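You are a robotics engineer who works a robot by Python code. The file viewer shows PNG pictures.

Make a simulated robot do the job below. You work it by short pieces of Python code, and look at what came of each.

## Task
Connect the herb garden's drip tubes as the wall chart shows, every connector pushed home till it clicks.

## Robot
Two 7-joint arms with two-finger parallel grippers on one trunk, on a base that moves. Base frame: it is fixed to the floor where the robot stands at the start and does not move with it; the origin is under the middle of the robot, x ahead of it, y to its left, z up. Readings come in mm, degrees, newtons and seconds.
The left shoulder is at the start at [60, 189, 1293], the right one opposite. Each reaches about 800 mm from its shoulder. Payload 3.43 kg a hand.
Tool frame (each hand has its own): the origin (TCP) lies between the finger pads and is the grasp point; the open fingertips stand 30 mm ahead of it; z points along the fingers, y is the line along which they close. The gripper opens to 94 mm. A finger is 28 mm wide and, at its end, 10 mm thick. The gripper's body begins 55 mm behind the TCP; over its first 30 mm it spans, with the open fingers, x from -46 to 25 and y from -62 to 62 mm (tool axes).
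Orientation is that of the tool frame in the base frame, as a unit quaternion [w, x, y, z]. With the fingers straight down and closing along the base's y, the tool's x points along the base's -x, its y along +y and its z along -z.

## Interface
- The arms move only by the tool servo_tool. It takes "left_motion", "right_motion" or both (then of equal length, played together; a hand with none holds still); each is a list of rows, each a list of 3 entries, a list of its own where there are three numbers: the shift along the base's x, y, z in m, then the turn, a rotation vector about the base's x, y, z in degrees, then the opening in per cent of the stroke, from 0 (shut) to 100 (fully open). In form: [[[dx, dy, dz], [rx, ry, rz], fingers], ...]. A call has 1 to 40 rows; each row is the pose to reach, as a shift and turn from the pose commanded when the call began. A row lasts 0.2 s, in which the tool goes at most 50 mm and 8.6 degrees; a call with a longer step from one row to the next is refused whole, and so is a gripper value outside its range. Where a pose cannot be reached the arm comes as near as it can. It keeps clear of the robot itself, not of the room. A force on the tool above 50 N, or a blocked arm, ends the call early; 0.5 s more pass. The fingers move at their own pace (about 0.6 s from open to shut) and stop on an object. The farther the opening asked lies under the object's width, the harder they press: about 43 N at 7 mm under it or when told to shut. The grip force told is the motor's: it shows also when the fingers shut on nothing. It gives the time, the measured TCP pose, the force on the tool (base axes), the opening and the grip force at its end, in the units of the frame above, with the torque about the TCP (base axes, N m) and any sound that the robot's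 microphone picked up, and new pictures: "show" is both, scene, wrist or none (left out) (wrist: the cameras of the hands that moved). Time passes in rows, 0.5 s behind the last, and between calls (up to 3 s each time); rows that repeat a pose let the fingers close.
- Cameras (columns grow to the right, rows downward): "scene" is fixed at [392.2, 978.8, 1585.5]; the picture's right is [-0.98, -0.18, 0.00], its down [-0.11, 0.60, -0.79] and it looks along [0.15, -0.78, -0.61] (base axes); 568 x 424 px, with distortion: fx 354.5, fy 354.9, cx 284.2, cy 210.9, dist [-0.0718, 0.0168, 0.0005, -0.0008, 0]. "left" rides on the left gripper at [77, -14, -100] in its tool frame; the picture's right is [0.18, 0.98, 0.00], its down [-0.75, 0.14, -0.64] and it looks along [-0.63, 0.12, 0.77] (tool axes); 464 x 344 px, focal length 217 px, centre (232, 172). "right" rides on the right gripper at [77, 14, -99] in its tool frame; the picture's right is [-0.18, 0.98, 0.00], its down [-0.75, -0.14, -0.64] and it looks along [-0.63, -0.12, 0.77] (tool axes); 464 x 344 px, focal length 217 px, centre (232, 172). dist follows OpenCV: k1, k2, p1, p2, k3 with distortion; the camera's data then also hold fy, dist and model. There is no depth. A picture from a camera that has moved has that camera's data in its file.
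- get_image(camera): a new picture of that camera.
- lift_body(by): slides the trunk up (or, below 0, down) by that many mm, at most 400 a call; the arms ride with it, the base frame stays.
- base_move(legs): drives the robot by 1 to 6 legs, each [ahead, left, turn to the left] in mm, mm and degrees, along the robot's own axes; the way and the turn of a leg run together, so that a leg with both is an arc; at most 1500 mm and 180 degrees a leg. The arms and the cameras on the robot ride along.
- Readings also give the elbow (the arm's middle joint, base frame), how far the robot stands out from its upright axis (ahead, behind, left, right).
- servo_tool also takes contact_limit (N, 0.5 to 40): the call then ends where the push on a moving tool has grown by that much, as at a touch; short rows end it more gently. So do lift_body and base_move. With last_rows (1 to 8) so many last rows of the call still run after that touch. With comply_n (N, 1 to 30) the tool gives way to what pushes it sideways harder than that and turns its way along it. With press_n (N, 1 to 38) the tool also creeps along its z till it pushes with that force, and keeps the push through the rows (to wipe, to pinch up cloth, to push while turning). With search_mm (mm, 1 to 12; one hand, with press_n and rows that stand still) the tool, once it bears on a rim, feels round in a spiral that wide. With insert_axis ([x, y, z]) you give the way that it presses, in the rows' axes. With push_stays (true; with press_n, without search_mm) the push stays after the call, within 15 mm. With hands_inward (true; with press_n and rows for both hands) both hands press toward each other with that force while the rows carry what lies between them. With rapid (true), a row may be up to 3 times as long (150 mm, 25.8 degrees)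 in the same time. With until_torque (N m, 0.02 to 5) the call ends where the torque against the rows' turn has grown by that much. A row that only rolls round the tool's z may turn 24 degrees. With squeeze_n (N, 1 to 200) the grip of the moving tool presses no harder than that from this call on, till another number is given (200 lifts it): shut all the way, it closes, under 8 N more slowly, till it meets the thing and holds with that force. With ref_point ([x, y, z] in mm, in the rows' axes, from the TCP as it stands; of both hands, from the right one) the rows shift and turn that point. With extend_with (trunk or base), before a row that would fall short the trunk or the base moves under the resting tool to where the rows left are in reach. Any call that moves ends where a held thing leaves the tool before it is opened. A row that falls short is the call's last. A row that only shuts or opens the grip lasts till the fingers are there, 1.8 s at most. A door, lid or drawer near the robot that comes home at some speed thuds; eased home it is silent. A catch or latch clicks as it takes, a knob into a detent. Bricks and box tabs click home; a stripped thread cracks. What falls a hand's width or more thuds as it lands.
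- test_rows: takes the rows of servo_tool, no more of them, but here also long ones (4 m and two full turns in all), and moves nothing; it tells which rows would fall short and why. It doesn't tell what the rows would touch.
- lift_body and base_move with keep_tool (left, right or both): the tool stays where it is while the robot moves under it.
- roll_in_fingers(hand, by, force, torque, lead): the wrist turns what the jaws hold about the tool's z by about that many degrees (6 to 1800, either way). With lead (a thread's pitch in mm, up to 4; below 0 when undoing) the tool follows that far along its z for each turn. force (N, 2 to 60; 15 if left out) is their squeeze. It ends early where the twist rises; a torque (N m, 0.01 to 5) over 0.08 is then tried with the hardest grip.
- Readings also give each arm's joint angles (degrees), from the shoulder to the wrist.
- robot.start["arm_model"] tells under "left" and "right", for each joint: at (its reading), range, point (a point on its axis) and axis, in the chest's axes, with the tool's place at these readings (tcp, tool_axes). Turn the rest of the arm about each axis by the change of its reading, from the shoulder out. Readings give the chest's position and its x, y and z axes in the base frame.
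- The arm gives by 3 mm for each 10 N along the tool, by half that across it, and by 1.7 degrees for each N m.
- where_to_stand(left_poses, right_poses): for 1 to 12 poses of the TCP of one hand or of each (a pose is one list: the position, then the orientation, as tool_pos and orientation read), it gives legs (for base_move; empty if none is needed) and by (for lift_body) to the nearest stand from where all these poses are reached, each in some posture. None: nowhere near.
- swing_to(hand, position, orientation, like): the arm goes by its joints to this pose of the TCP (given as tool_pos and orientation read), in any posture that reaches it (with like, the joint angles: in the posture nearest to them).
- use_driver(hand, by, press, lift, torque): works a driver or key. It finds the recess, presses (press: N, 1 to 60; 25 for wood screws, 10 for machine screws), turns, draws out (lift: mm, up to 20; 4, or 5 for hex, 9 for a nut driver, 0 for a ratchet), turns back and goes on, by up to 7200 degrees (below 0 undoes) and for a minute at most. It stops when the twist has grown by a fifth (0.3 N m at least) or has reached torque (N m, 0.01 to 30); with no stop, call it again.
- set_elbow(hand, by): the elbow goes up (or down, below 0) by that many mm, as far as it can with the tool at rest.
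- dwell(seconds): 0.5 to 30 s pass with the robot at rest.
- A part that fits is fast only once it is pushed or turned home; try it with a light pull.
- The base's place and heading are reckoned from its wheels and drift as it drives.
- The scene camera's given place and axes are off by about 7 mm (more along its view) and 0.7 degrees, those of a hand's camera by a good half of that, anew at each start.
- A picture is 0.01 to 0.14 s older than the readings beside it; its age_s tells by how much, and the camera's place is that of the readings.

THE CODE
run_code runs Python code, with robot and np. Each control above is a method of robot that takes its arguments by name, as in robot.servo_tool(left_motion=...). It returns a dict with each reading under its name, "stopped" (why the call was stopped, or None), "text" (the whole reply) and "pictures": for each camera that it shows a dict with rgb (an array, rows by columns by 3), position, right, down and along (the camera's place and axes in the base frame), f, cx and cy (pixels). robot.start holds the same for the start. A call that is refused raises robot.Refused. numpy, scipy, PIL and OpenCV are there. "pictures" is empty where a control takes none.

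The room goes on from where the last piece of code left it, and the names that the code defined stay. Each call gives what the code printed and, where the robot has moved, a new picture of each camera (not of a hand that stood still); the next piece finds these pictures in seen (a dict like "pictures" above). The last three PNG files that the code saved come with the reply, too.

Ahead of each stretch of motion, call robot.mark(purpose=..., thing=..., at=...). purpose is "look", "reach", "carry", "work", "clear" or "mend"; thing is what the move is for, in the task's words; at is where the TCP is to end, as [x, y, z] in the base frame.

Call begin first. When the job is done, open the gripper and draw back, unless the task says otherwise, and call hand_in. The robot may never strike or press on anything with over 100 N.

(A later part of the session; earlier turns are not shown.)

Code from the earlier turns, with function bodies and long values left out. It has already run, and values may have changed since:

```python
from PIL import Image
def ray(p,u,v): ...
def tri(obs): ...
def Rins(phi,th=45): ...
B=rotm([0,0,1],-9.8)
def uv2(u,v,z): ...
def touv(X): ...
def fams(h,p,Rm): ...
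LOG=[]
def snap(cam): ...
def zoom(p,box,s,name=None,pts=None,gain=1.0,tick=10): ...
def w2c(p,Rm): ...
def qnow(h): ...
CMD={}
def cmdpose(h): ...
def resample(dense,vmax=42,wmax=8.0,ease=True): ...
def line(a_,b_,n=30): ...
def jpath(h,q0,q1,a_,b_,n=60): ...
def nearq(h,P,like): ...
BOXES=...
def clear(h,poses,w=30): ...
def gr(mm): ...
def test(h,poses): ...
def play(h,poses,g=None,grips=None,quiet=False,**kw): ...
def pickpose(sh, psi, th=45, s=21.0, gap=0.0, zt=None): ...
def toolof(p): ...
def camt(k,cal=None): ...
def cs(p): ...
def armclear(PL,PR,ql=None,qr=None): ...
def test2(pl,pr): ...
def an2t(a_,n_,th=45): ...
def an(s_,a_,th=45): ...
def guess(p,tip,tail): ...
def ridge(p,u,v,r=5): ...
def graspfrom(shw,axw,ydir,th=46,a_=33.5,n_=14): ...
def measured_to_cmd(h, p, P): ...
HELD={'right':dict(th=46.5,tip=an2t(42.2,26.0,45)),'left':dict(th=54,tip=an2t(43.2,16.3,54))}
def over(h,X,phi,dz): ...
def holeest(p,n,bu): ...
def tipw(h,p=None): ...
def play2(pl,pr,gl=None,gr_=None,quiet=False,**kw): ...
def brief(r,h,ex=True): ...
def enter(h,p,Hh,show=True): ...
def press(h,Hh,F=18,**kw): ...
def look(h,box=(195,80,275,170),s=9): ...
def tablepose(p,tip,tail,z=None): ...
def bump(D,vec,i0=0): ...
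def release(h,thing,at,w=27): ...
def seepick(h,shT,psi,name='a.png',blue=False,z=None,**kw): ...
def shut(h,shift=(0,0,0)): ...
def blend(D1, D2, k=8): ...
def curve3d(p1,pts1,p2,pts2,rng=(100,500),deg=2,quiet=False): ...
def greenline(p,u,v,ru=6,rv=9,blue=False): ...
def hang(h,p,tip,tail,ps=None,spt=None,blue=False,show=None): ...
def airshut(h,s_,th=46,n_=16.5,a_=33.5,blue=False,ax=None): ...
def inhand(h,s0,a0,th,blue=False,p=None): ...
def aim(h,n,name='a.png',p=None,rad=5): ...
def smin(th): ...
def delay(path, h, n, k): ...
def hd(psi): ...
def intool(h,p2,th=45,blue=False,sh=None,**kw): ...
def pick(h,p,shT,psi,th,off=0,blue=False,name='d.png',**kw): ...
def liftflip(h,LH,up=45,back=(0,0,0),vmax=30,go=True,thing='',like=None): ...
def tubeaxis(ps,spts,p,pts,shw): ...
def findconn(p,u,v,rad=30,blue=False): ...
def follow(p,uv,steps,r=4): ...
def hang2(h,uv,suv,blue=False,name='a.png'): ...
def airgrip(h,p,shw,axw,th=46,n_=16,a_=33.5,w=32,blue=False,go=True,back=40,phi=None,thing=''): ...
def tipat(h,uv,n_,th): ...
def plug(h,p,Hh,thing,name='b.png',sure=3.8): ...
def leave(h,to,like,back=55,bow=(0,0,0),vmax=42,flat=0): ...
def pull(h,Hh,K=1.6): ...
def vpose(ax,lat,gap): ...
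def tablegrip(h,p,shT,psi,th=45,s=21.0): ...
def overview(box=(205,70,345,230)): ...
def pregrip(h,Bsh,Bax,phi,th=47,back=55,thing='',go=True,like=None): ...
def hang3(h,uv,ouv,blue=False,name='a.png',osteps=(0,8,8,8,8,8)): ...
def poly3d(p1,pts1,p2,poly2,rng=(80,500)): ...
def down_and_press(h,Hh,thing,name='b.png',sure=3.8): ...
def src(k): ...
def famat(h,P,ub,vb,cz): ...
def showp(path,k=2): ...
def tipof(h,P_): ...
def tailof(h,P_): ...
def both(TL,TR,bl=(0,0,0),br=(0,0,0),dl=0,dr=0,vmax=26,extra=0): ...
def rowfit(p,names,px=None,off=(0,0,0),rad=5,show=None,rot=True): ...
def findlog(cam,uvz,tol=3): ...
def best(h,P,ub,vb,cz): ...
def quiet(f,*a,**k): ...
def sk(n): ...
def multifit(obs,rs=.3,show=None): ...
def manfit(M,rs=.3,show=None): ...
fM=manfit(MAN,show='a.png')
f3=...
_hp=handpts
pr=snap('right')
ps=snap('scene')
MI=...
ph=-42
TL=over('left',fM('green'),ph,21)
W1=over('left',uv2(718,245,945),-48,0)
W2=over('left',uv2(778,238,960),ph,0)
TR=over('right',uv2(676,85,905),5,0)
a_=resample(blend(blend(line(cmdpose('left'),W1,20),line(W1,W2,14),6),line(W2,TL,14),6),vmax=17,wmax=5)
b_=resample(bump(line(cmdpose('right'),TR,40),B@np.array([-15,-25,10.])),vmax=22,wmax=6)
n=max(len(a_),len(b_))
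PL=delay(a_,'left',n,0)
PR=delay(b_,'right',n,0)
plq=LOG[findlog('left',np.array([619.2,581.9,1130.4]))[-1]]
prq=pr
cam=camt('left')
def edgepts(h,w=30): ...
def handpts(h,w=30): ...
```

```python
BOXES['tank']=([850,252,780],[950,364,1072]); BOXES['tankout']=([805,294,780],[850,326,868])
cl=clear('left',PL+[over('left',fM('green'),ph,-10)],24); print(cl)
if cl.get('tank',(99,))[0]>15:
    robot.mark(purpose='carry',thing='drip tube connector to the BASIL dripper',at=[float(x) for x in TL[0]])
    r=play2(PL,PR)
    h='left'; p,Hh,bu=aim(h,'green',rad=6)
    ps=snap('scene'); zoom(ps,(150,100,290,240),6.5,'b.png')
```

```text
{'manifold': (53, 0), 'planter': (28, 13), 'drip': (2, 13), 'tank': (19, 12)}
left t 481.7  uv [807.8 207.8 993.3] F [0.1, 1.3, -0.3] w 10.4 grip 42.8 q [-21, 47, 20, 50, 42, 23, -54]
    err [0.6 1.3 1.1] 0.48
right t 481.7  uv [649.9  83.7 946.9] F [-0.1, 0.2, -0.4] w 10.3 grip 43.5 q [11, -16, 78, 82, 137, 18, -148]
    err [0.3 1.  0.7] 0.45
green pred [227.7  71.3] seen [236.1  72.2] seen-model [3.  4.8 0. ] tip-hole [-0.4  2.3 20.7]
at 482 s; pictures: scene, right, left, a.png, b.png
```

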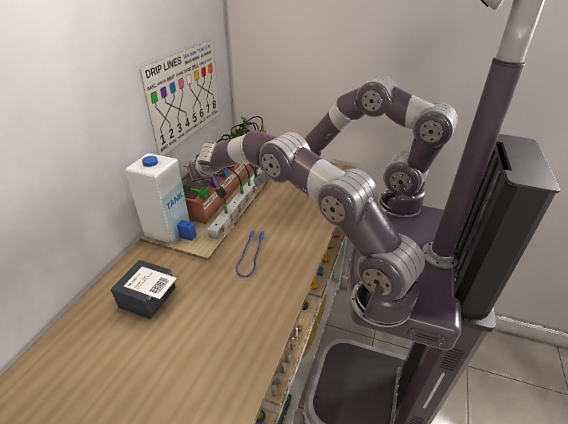

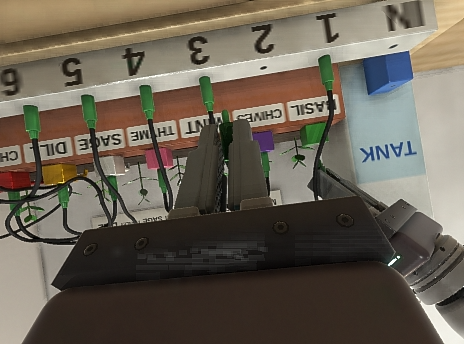

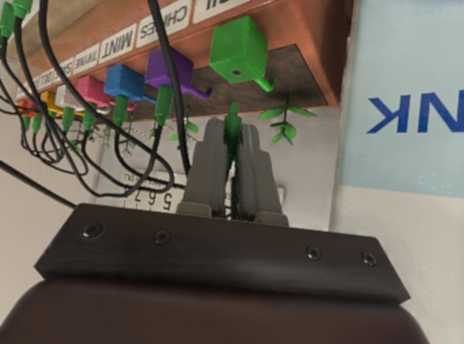

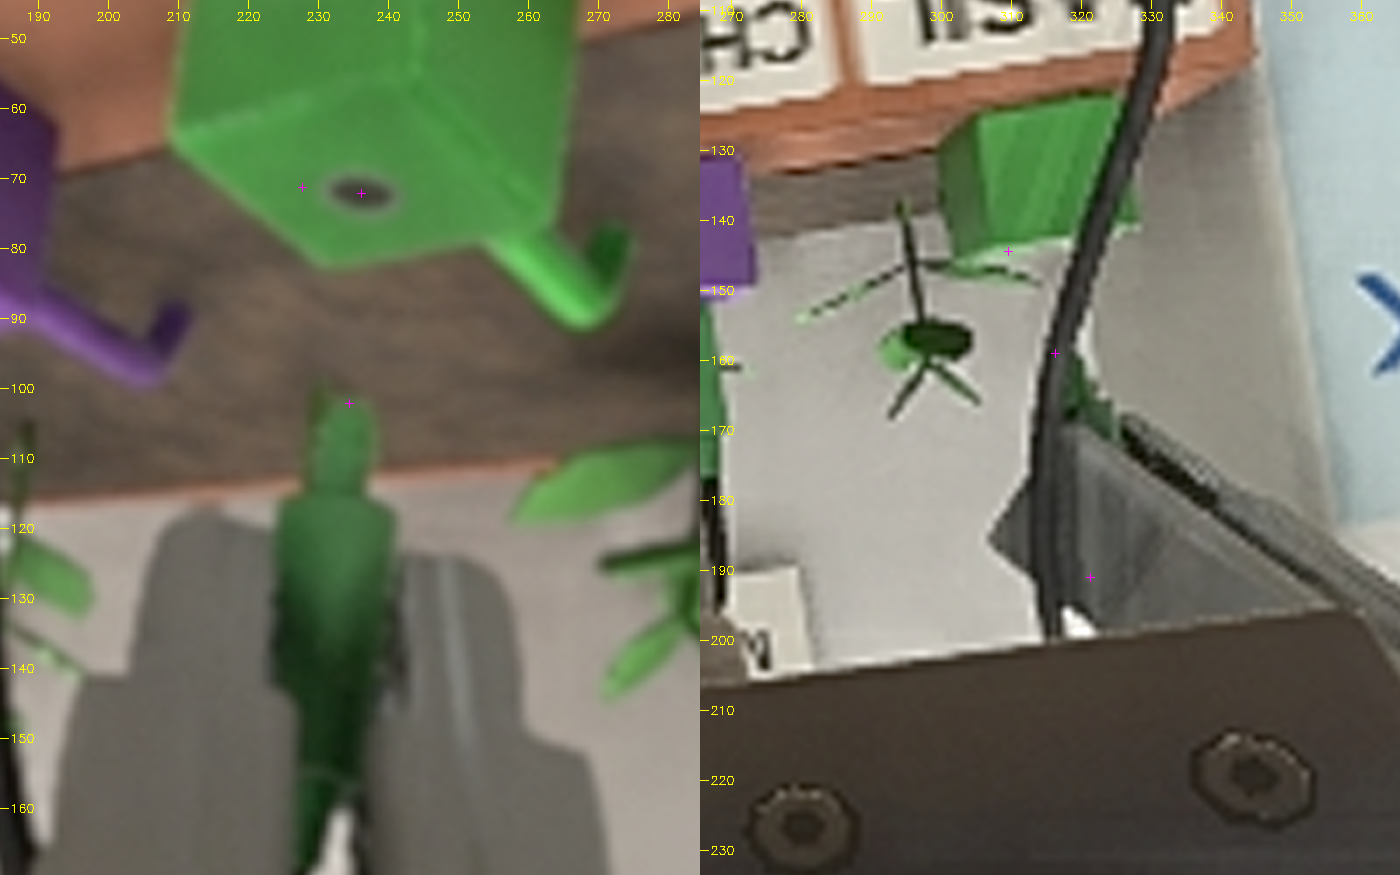

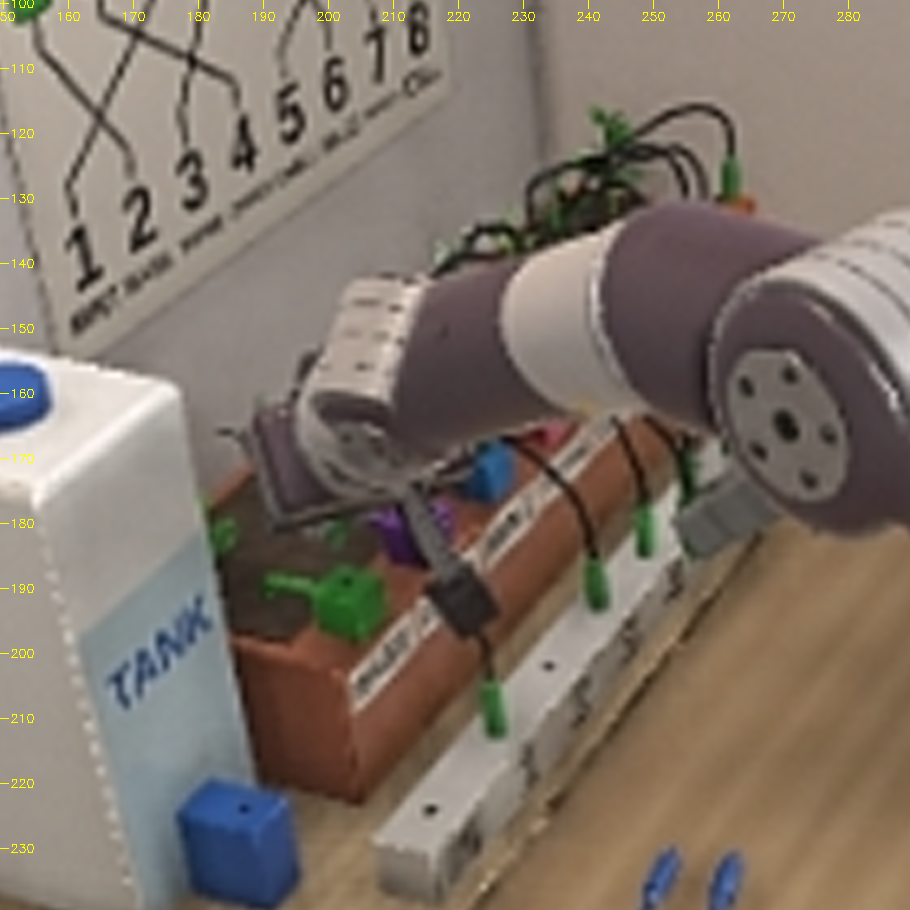

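```python
o,d=ray(cs(p),*bu); Hh=o+d*(((f3('green')+fM('green'))/2-o)@d); print(touv(Hh),'tip-hole',touv(tipw(h,p)-Hh))
ok=plug(h,p,Hh,'BASIL dripper',sure=2.3)
```

```text
[820.4 193.5 927.9] tip-hole [-0.2  2.2 20.7]
offset before entry [-0.3  0.7  2. ]
t 484.7 STOP uv [807.4 205.5 967.4] F [0.5, 1.3, -0.3] w 10.4 grip 43.2 q [-21, 48, 22, 48, 46, 21, -58]
depth 4.6 False
t 486.0  uv [807.1 205.3 961.6] F [-1.2, 2.4, 14.0] w 10.4 grip 43.0 q [-21, 48, 25, 46, 49, 20, -61]
    heard: snap
depth 10.2 xy [-0.3 -0.1]
t 486.8  uv [807.7 205.  961.8] F [1.1, 1.7, -4.5] w 10.4 grip 43.2 q [-21, 48, 23, 48, 46, 21, -59]
after pull depth 10.3
seated
at 487 s; pictures: scene, left, b.png
```

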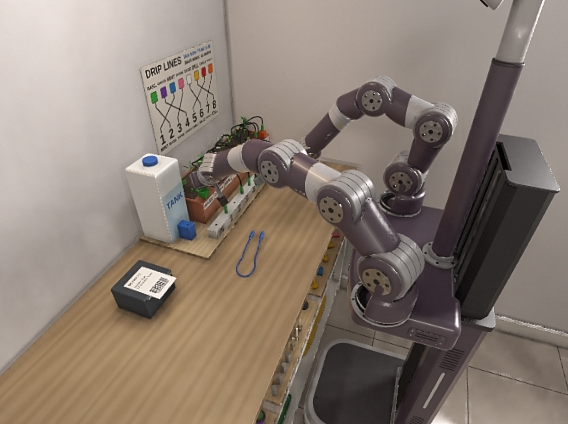

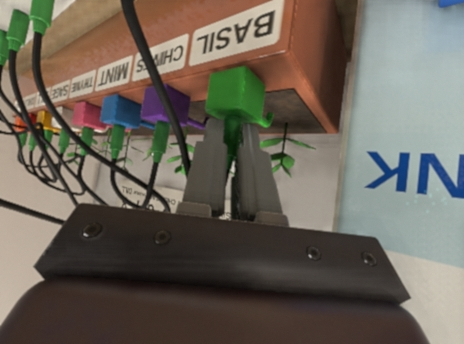

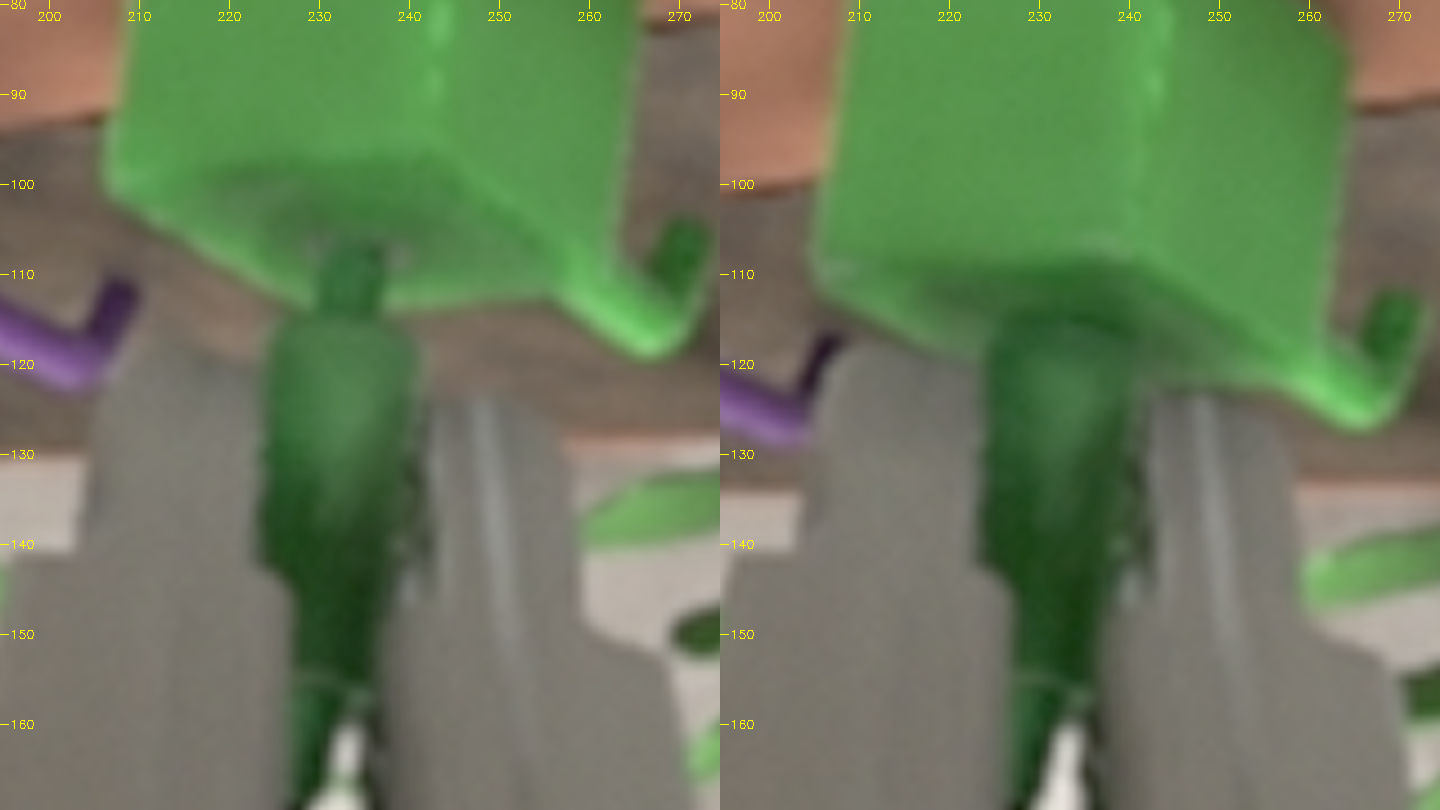

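```python
h='left'; CMD[h]=None; c0=cmdpose(h); z=c0[1][:,2]
RB=(c0[0]-z*35+[0,0,3],c0[1]); RC=(uv2(690,300,1000),Rins(-48-9.8,47))
OUT=resample(blend(line(c0,RB,8),line(RB,RC,24),3),vmax=24)
TR=over('right',fM('p2'),4,20); pr_=resample(bump(line(cmdpose('right'),TR,30),B@np.array([-6,6,8.])),vmax=18)
n=max(len(OUT),len(pr_)+2); pl_=delay(OUT,'left',n,0); pr_=delay(pr_,'right',n,n-len(pr_)); print([int(armclear(x,y)) for x,y in zip(pl_,pr_)]); test2(pl_,pr_)
release('left','BASIL dripper connector',RC[0],w=24)
robot.mark(purpose='carry',thing='drip tube connector to port 2',at=[float(x) for x in TR[0]])
r=play2(pl_,pr_)
h='right'; p,Hh,bu=aim(h,'p2',rad=6)
ps=snap('scene'); zoom(ps,(150,100,290,240),6.5,'b.png')
```

```text
[94, 93, 85, 72, 64, 64, 63, 60, 62]
arms [85, 64, 62] L {'planter': (36, 0), 'drip': (12, 0), 'tank': (23, 0)} R {'manifold': (29, 8), 'planter': (44, 8), 'drip': (50, 8), 'board': (68, 8)}
every row is in reach
left t 490.3  uv [ 689.1  301.1 1003.3] F [-0.6, 0.4, -0.3] w 24.4 grip 0.0 q [-13, 3, 59, 65, 70, 27, -93]
    err [-0.7  1.2  3.3] 0.37
right t 490.3  uv [716.7 127.7 910. ] F [-0.1, -0.3, -0.3] w 10.3 grip 43.4 q [1, -2, 87, 53, 152, 9, -155]
    err [-1.4  0.   0.4] 0.58
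p2 pred [211.   83.1] seen [217.6  81.9] seen-model [-0.   4.7  0. ] tip-hole [ 1.3  1.7 19.8]
at 490 s; pictures: scene, right, left, a.png, b.png
```

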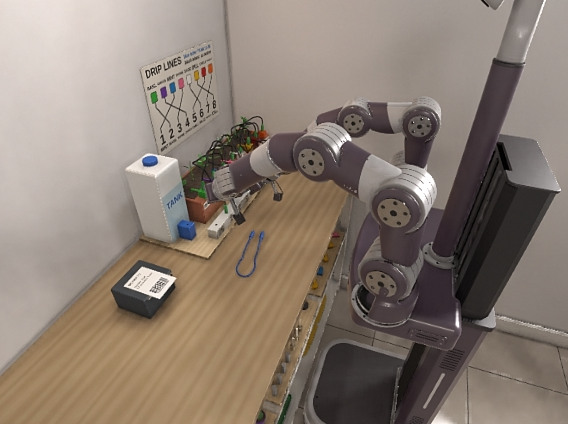

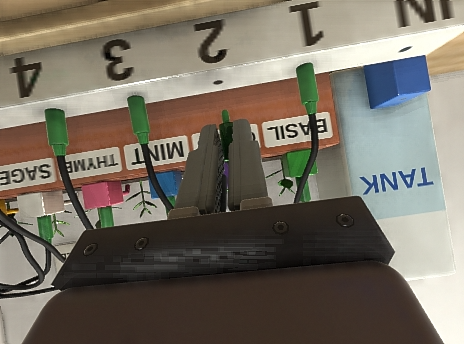

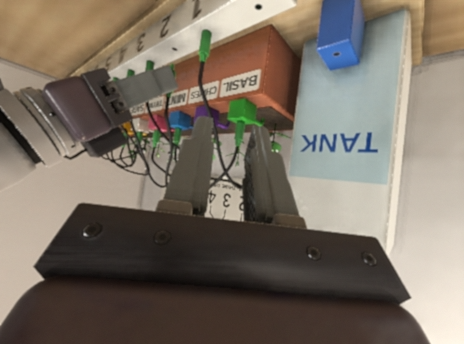

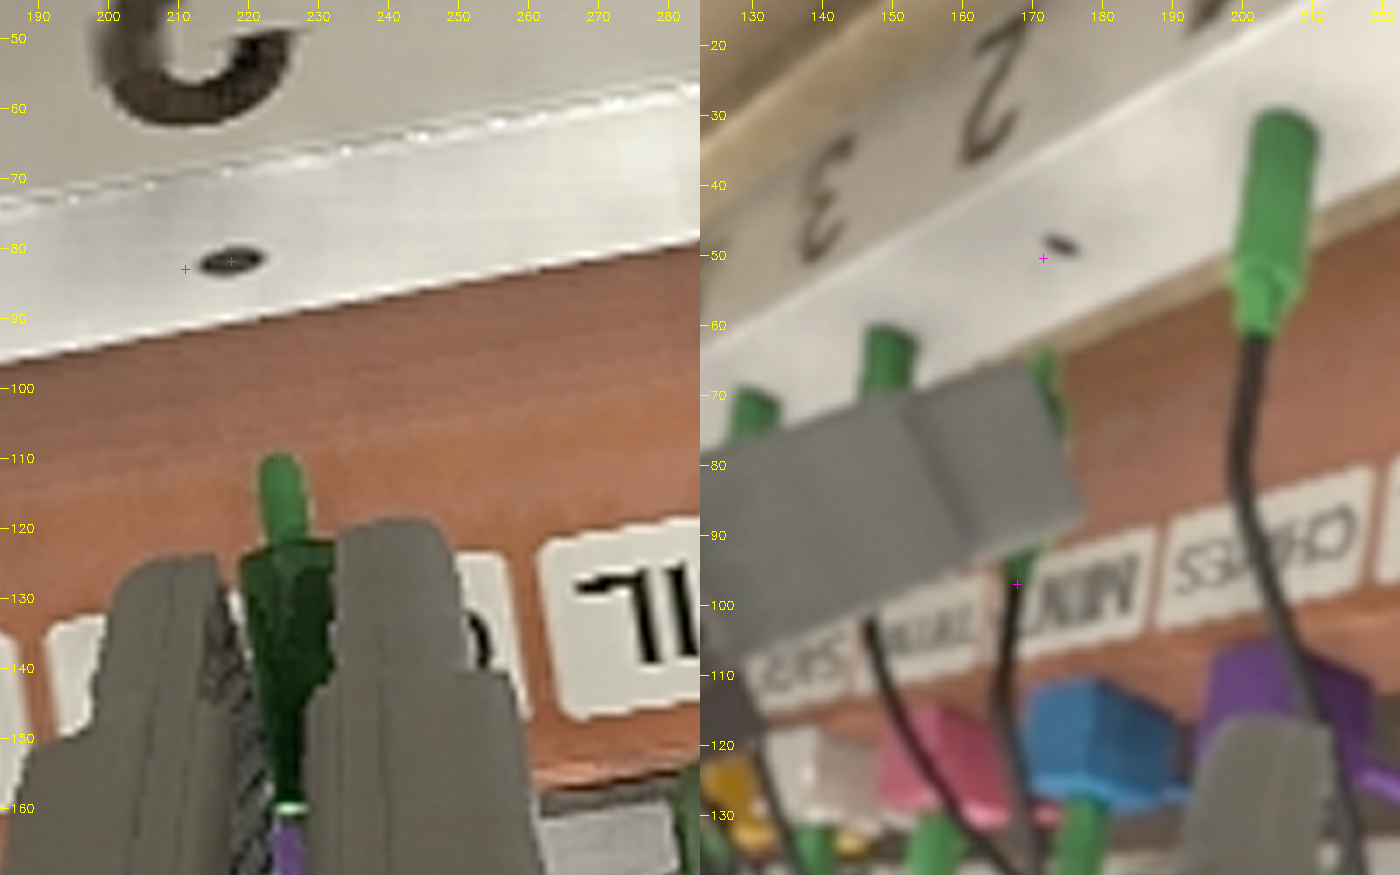

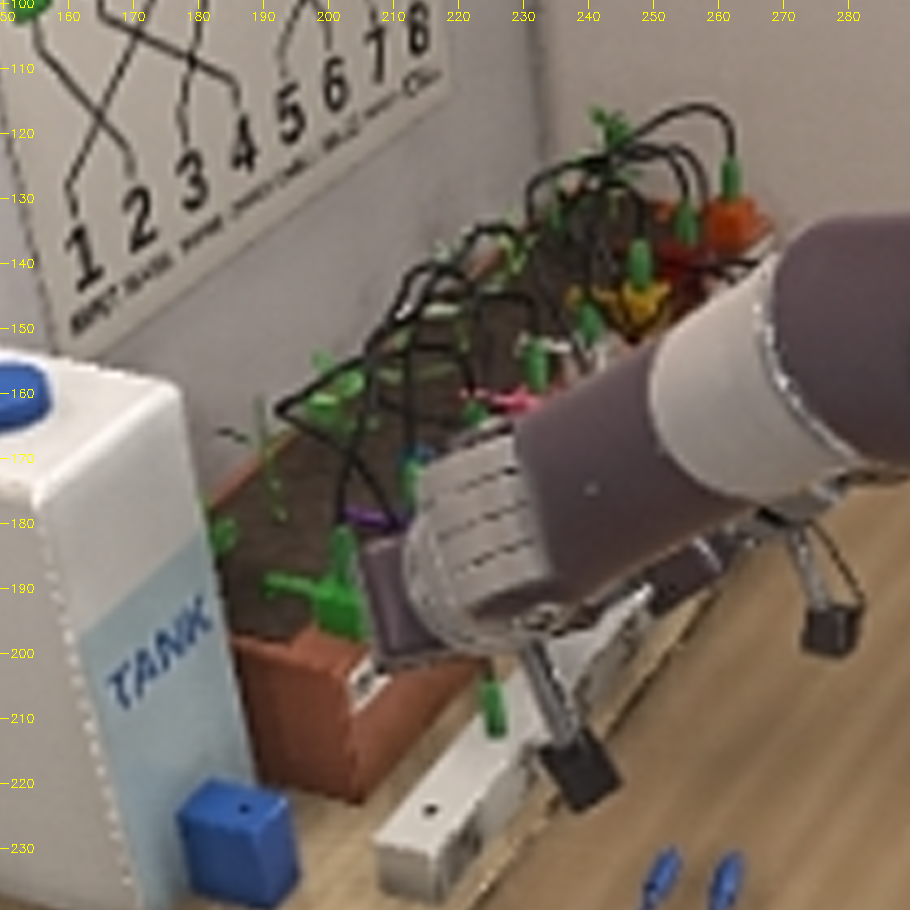

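```python
pl=snap('left'); cL=cs(pl); cR=cs(p)
Hs,r1=tri([(cR,*bu),(cL,174.1,48.6)]); Ts,r2=tri([(cR,224.4,109.8),(cL,171.9,63.7)]); print(touv(Hs),touv(Ts),r1,r2,'tip-hole',touv(Ts-Hs),'model tip',touv(tipw(h,p)))
o,d=ray(cR,*bu); Hh=o+d*((Hs-o)@d); o,d=ray(cR,224.4,109.8); Tt=o+d*((Ts-o)@d); T,Rm=toolof(p); print(an(Rm.T@(Tt-T),an2t(1,0,49),49),touv(Hh),touv(Tt-Hh))
c0=cmdpose(h); print(test(h,line(c0,(c0[0]+[0,0,-32],c0[1]),8)))
```

```text
[742.3 128.5 848.4] [741.4 130.2 869.3] [array([ 0.1, -0.8]), array([-0. ,  0.4])] [array([ 0.1, -0.3]), array([-0. ,  0.2])] tip-hole [-0.8  1.7 20.9] model tip [743.2 130.  869. ]
a 41.2 n 23.9 y 0.2 th 49.0 side 0.0 [742.4 128.3 848.9] [-1.   1.8 20.6]
every row is in reach
at 490 s; pictures: scene
```

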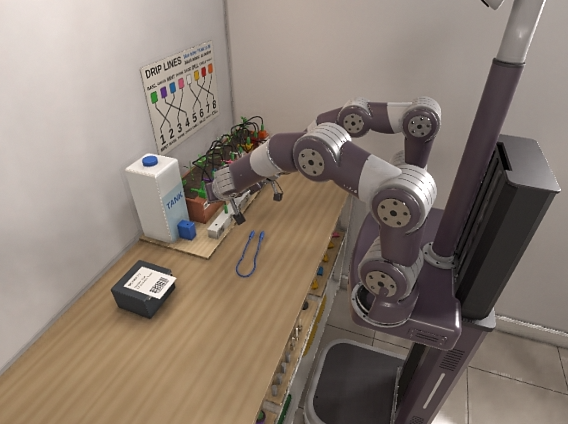

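```python
Hh=tipw(h,p)-(Tt-Hh); print(touv(Hh))
ok=plug(h,p,Hh,'port 2',sure=2.3)
```

```text
[744.1 128.2 848.4]
offset before entry [1.1 0.8 4.3]
t 493.1 STOP uv [718.4 126.6 885.7] F [-0.3, 2.8, -0.2] w 10.3 grip 42.4 q [2, 1, 91, 47, 153, 11, -157]
depth 3.8 False
t 494.4  uv [718.  127.6 878.9] F [-3.1, 1.2, 14.3] w 10.3 grip 42.9 q [2, 2, 94, 43, 156, 11, -160]
    heard: snap
depth 10.2 xy [0.8 1.4]
t 495.3  uv [719.1 126.9 879. ] F [0.1, 2.4, -5.7] w 10.3 grip 42.6 q [1, 2, 92, 46, 154, 10, -157]
after pull depth 10.7
seated
at 495 s; pictures: scene, right, b.png
```

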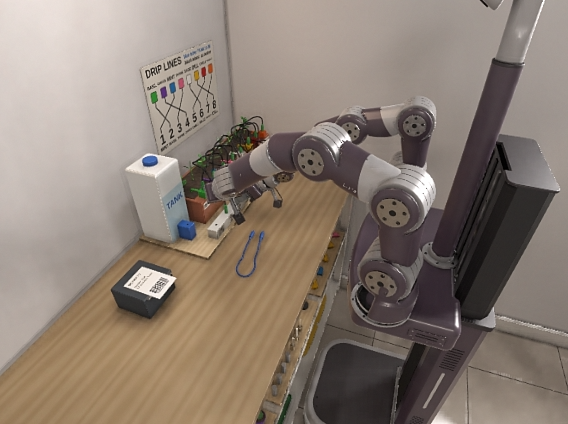

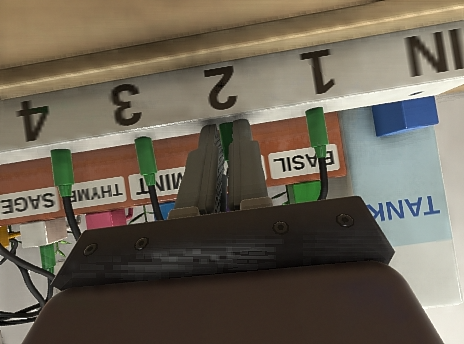

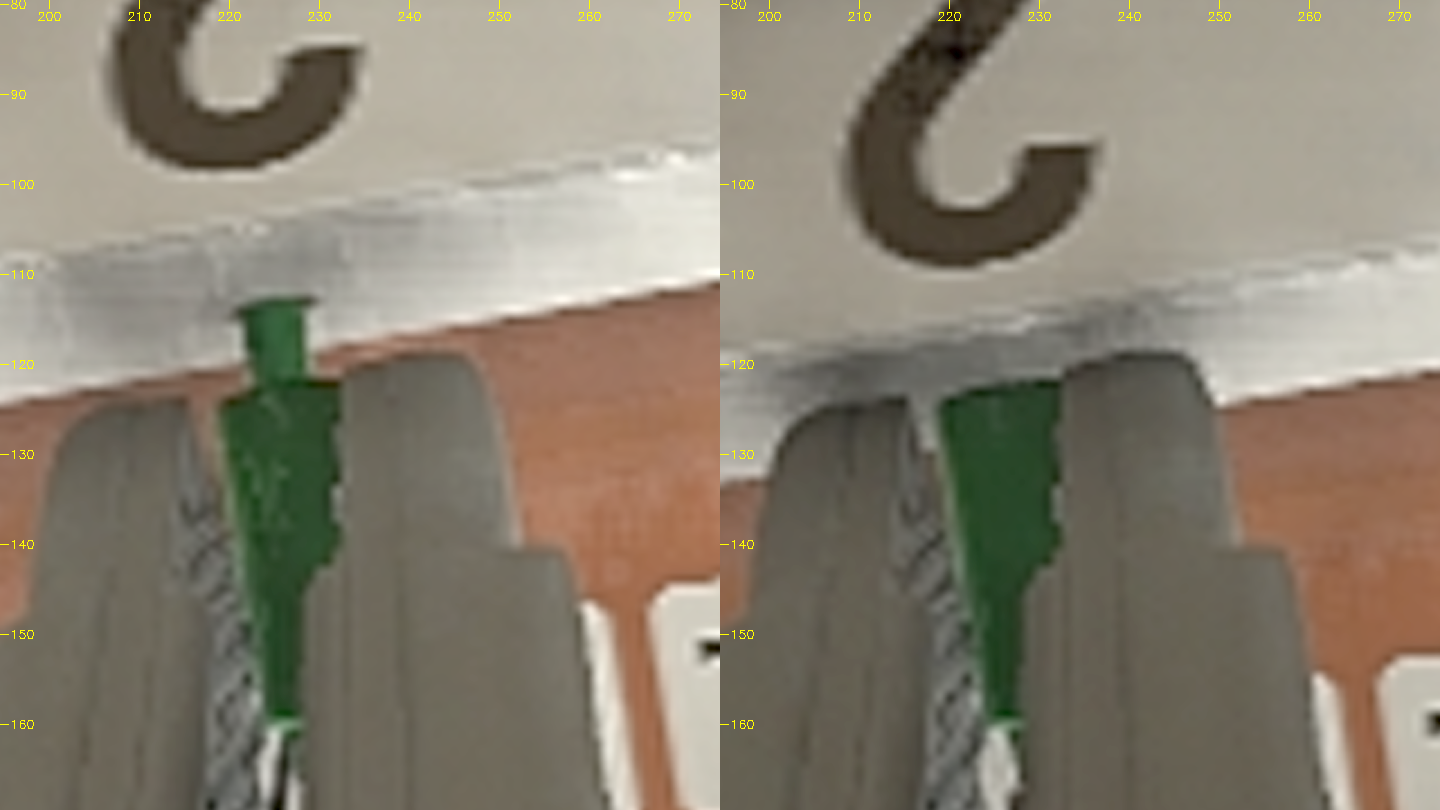

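```python
pq=LOG[findlog('right',np.array([601.5,167.2,971.6]))[-1]]; zoom(pq,(190,0,380,70),6,'a.png')
ps=snap('scene')
for nm,pp,tp,tl in [('far R',pq,(201,40.5),(240,42.5)),('near R',pq,(199.5,8),(246,8.5)),('far S',ps,(253.5,230.5),(249.3,239)),('near S',ps,(262.3,231),(260.3,239.7))]:
    o=tablepose(pp,tp,tl); print(nm,touv(o[0]),round(o[1]+9.8,1),round(o[2],1))
```

```text
far R [639.5 211.2 806.1] -83.5 45.3
near R [607.6 202.2 806.1] -78.6 46.3
far S [634.6 207.5 806.1] -83.9 44.7
near S [604.1 199.2 806.1] -75.5 44.4
at 495 s; pictures: a.png
```

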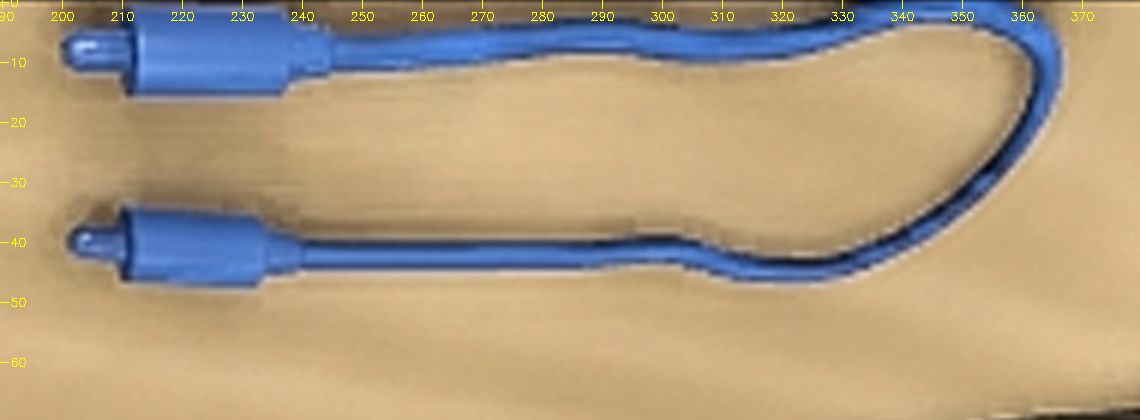

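```python
CMD['right']=None
shT=uv2(607,202.5,806); psi=-77.5-9.8; th=46
pk=pickpose(shT,psi,th=th,s=smin(th)); HV=(pk[0]+[0,0,36],pk[1]); print(fams('left',*w2c(*HV)))
ql=nearq('left',HV,np.array([-15,45,12,100,85,40,40])); print(qnow('left'),ql)
pl_=resample(bump(jpath('left',qnow('left'),ql,cmdpose('left'),HV),B@np.array([-25,10,10.])),vmax=36)
c0=cmdpose('right'); z=c0[1][:,2]; RB=(c0[0]-z*45+[0,0,4],c0[1]); PK_=(uv2(615,55,1050),Rins(20-9.8,47))
qb=nearq('right',RB,qnow('right')); q1=nearq('right',PK_,np.array([15,-10,35,105,85,28,-105])); print(qb,q1)
pr_=resample(blend(line(c0,RB,10),jpath('right',qb,q1,RB,PK_,40),4),vmax=30)
n=len(pl_)+1; pl_=delay(pl_,'left',n,1); print(len(pl_),len(pr_)); pr_=pr_+[pr_[-1]]*(n-len(pr_))
print([int(armclear(x,y)) for x,y in zip(pl_,pr_)]); test2(pl_,pr_)
for x,y in zip(pl_[::2],pr_[::2]): print(touv(x[0]),touv(y[0]))
```

```text
[([-19, 31, 38, 85, 91, 36, 39], 18), ([-19, 21, 58, 69, -97, -37, -131], 36)]
[-12.9   3.3  59.2  65.6  69.2  26.8 -92.3] [-19.2  38.1  24.   95.   95.4  36.4  33.8]
[   2.    -9.6   88.    63.6  157.4   12.6 -161.8] [  23.6   -2.9   29.1  111.8   83.2   30.6 -115. ]
23 9
[73, 72, 78, 91, 104, 117, 133, 150, 159, 161, 163, 160, 152, 143, 136, 130, 125, 122, 122, 123, 126, 126, 126]
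arms [72, 104, 150, 163, 143, 125, 123, 126] L {'table': (36, 22)} R {'table': (58, 0), 'manifold': (9, 0), 'planter': (53, 0), 'drip': (59, 0), 'board': (48, 0)}
every row is in reach
[ 689.7  301.  1003.1] [708.6 126.1 889.2]
[679.  297.  994.6] [690.4 111.  938.6]
[664.9 291.7 983.3] [687.1  86.1 991. ]
[651.4 286.4 971.9] [ 654.1   65.6 1033.4]
[639.2 280.8 960.2] [ 615.   55. 1050.]
[628.7 274.8 948. ] [ 615.   55. 1050.]
[620.  268.3 935.2] [ 615.   55. 1050.]
[613.3 261.3 921.7] [ 615.   55. 1050.]
[608.3 254.1 907.7] [ 615.   55. 1050.]
[604.6 246.6 893.3] [ 615.   55. 1050.]
[601.9 239.2 878.6] [ 615.   55. 1050.]
[600.1 233.8 867.6] [ 615.   55. 1050.]
at 495 s; pictures: scene
```

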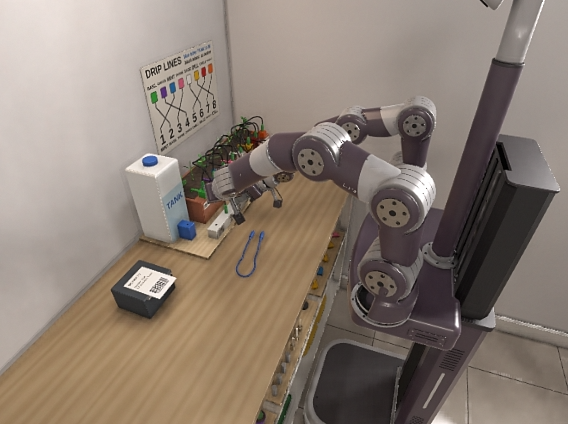

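```python
pr_=resample(blend(line(c0,RB,10),bump(jpath('right',qb,q1,RB,PK_,40),B@np.array([-28,0,0.])),4),vmax=28); pr_=pr_+[pr_[-1]]*(n-len(pr_)); test2(pl_,pr_)
release('right','port 2 connector',PK_[0],w=25)
robot.mark(purpose='reach',thing='connector of the blue tube',at=[float(x) for x in pk[0]])
r=play2(pl_,pr_,gl=gr(23))
h='left'; p,sh2,ps2=seepick(h,shT,psi,blue=True)
```

```text
arms [72, 100, 148, 163, 143, 125, 123, 126] L {'table': (36, 22)} R {'table': (58, 0), 'manifold': (8, 0), 'planter': (53, 0), 'drip': (59, 0), 'board': (47, 0)}
every row is in reach
left t 501.9  uv [600.1 233.5 867.5] F [-0.2, 0.4, 0.0] w 23.6 grip 0.1 q [-19, 33, 34, 87, 92, 36, 38]
    err [ 0.  -0.4 -0.1] 0.45
right t 501.9  uv [ 614.2   54.5 1052.7] F [-0.2, 0.1, -0.3] w 25.3 grip 0.1 q [24, -10, 40, 105, 78, 31, -109]
    err [-0.9 -0.3  2.7] 0.32
fit z 802.6 (34, 0.75, {'rear': -0.05, 'tip': 1.07, 'tail': -0.12, 'end': -0.08, 'sh': 0.03, 'body': 0.12}) -> sh [606.6 200.3 806.1] psi -81.8 len 43.0 moved [-0.7 -2.1  0.1]
at 502 s; pictures: scene, right, left, a.png
```

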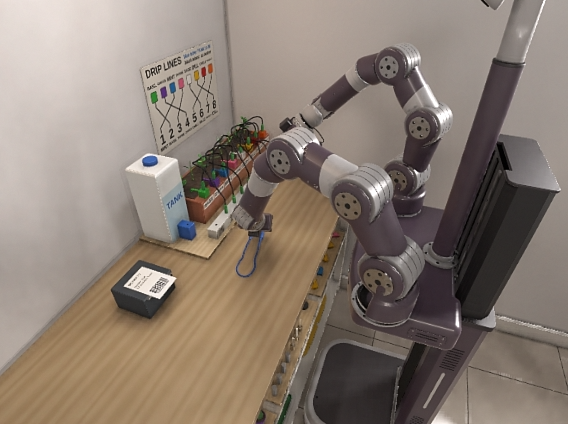

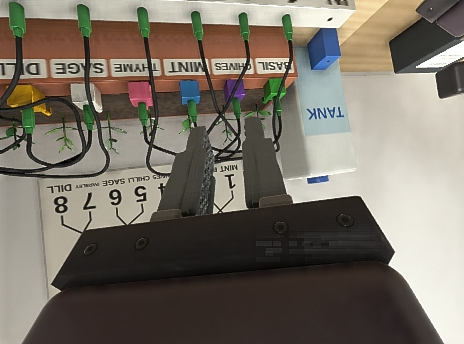

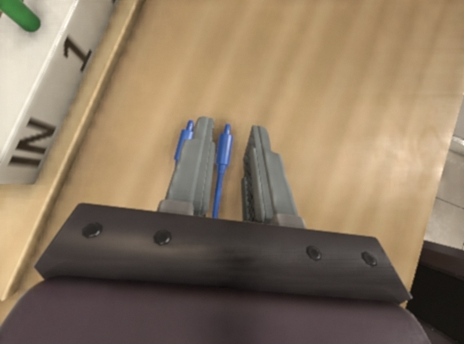

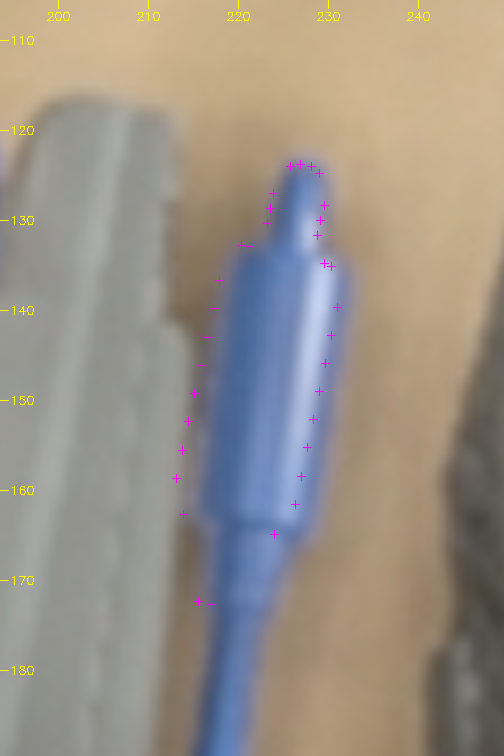

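```python
o=tablepose(p,(227.3,123.3),(219.8,173.7)); print(touv(o[0]),o[1]+9.8,o[2])
ok=pick(h,p,o[0],o[1],46,blue=True); print(ok)
```

```text
[606.3 200.2 806.1] -78.1479096876364 43.88262699107974
t 504.6 STOP uv [599.9 232.8 831.5] F [-0.2, 0.0, 0.2] w 23.6 grip 0.0 q [-19, 38, 37, 83, 96, 36, 33]
corner z 799.8
in tool a 33.0 n 29.0 y 1.3 th 49.9 side -0.2 | on bench plane a 32.0 n 25.5 y 1.0 th 49.9 side -0.2 s 21.2 (35, 0.47, {'rear': -0.28, 'tip': 0.15, 'tail': -0.06, 'end': -0.1, 'sh': 0.04, 'body': 0.25})
t 505.3  uv [598.5 234.  830.6] F [-0.2, 0.1, -0.6] w 9.9 grip 41.9 q [-19, 37, 37, 83, 96, 36, 33]
True
at 505 s; pictures: scene, left, d.png
```

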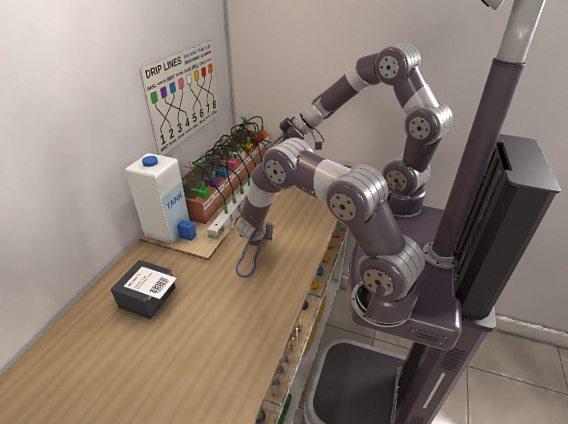

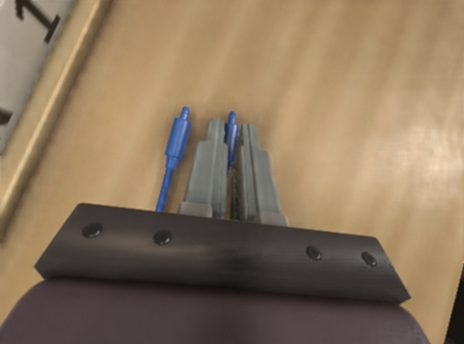

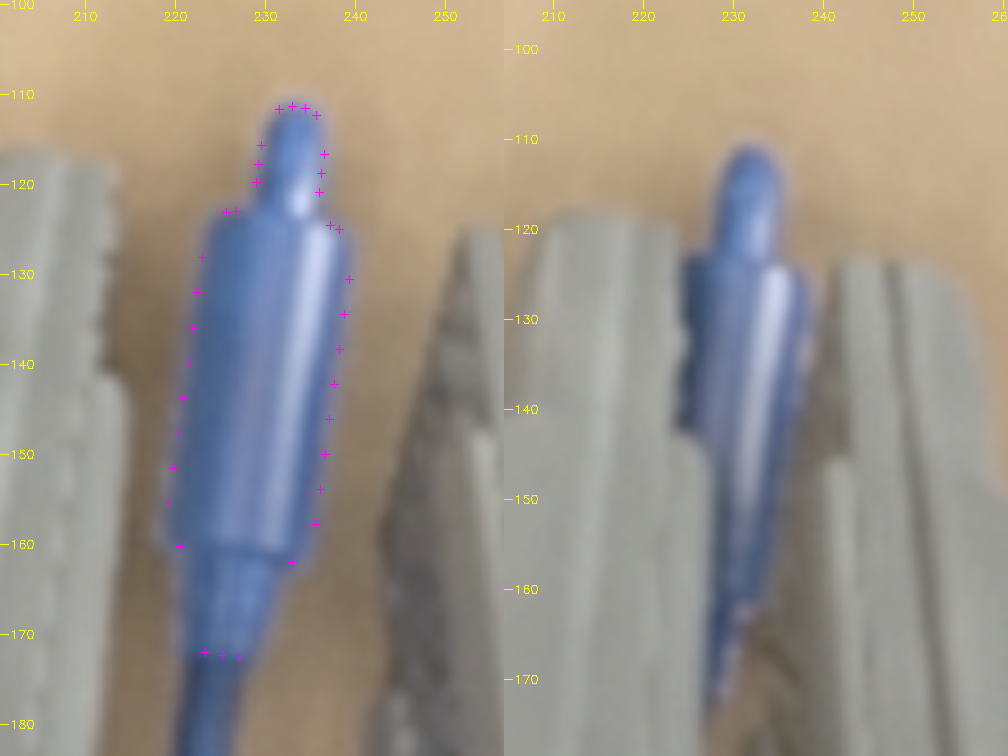

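```python
HELD[h]['tip']=tipat(h,(232.0,111.3),25.2,46); print(HELD[h]['th'],an(HELD[h]['tip'],an2t(1,0,46),46))
LH=over(h,uv2(612,370,1104),-38,0); print(fams(h,*w2c(*LH)))
c0=cmdpose(h); U=(c0[0]+B@np.array([-4,10,40.]),c0[1])
q0=nearq(h,U,qnow(h)); q1=nearq(h,LH,np.array([-8,-3,10,116,55,22,-68])); print(q0,q1)
D2=jpath(h,q0,q1,U,LH,60)
path=resample(blend(line(c0,U,9),bump(D2,B@np.array([-65,25,10.])),5),vmax=26); showp(path,3); t=test(h,path); ac=min(int(armclear(P_,cmdpose('right'))) for P_ in path); print(len(path),t,ac)
if 'every row' in t and ac>30:
    robot.mark(purpose='carry',thing='blue tube',at=[float(x) for x in LH[0]]); r=play(h,path)
```

```text
47 a 41.7 n 25.2 y -0.2 th 46.0 side 0.0
[([-5, -7, 13, 116, 56, 29, -77], 10), ([-5, -7, 13, 116, -124, -29, 103], 10)]
[-18.1  33.   31.5  91.5  93.   36.7  35.2] [ -4.7  -2.6   3.5 121.1  57.8  28.4 -78.5]
[597.6 235.8 844. ] tail [598. 238. 818.] ax [0.21, -0.98, 0.02] z [0.15, -0.68, -0.72]
[584.7 260.2 903.4] tail [590. 263. 878.] ax [0.05, -1.0, -0.01] z [0.18, -0.67, -0.72]
[568.3 289.4 954.4] tail [582. 292. 932.] ax [-0.19, -0.97, -0.13] z [0.24, -0.65, -0.73]
[ 557.2  317.  1002.3] tail [577. 318. 986.] ax [-0.35, -0.87, -0.34] z [0.3, -0.62, -0.73]
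[ 555.2  340.9 1045.9] tail [ 579.  339. 1036.] ax [-0.41, -0.7, -0.58] z [0.36, -0.58, -0.72]
[ 562.8  360.2 1084.9] tail [ 588.  354. 1081.] ax [-0.35, -0.48, -0.8] z [0.44, -0.54, -0.72]
[ 577.6  375.4 1119.4] tail [ 601.  364. 1120.] ax [-0.19, -0.22, -0.96] z [0.51, -0.5, -0.7]
[ 591.7  386.1 1145.2] tail [ 612.  370. 1148.] ax [0.0, 0.0, -1.0] z [0.58, -0.45, -0.68]
22 every row is in reach 132
t 510.3  uv [ 592.   386.9 1144.4] F [0.9, -0.1, 0.0] w 9.9 grip 43.4 q [-5, -19, 33, 103, 50, 31, -70]
    err [ 0.4  0.7 -0.8] 0.6
at 510 s; pictures: scene, left
```

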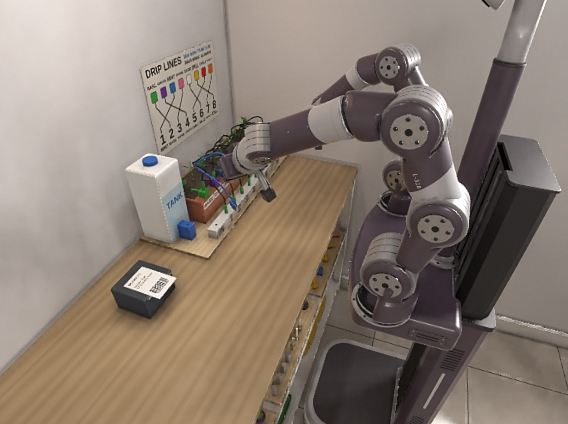

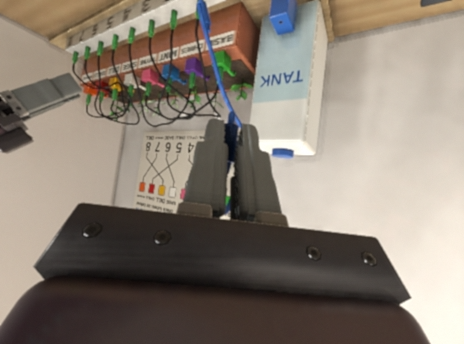

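```python
ps,pl,pr=overview((170,120,290,250))
```

```text
at 514 s; pictures: a.png, b.png
```

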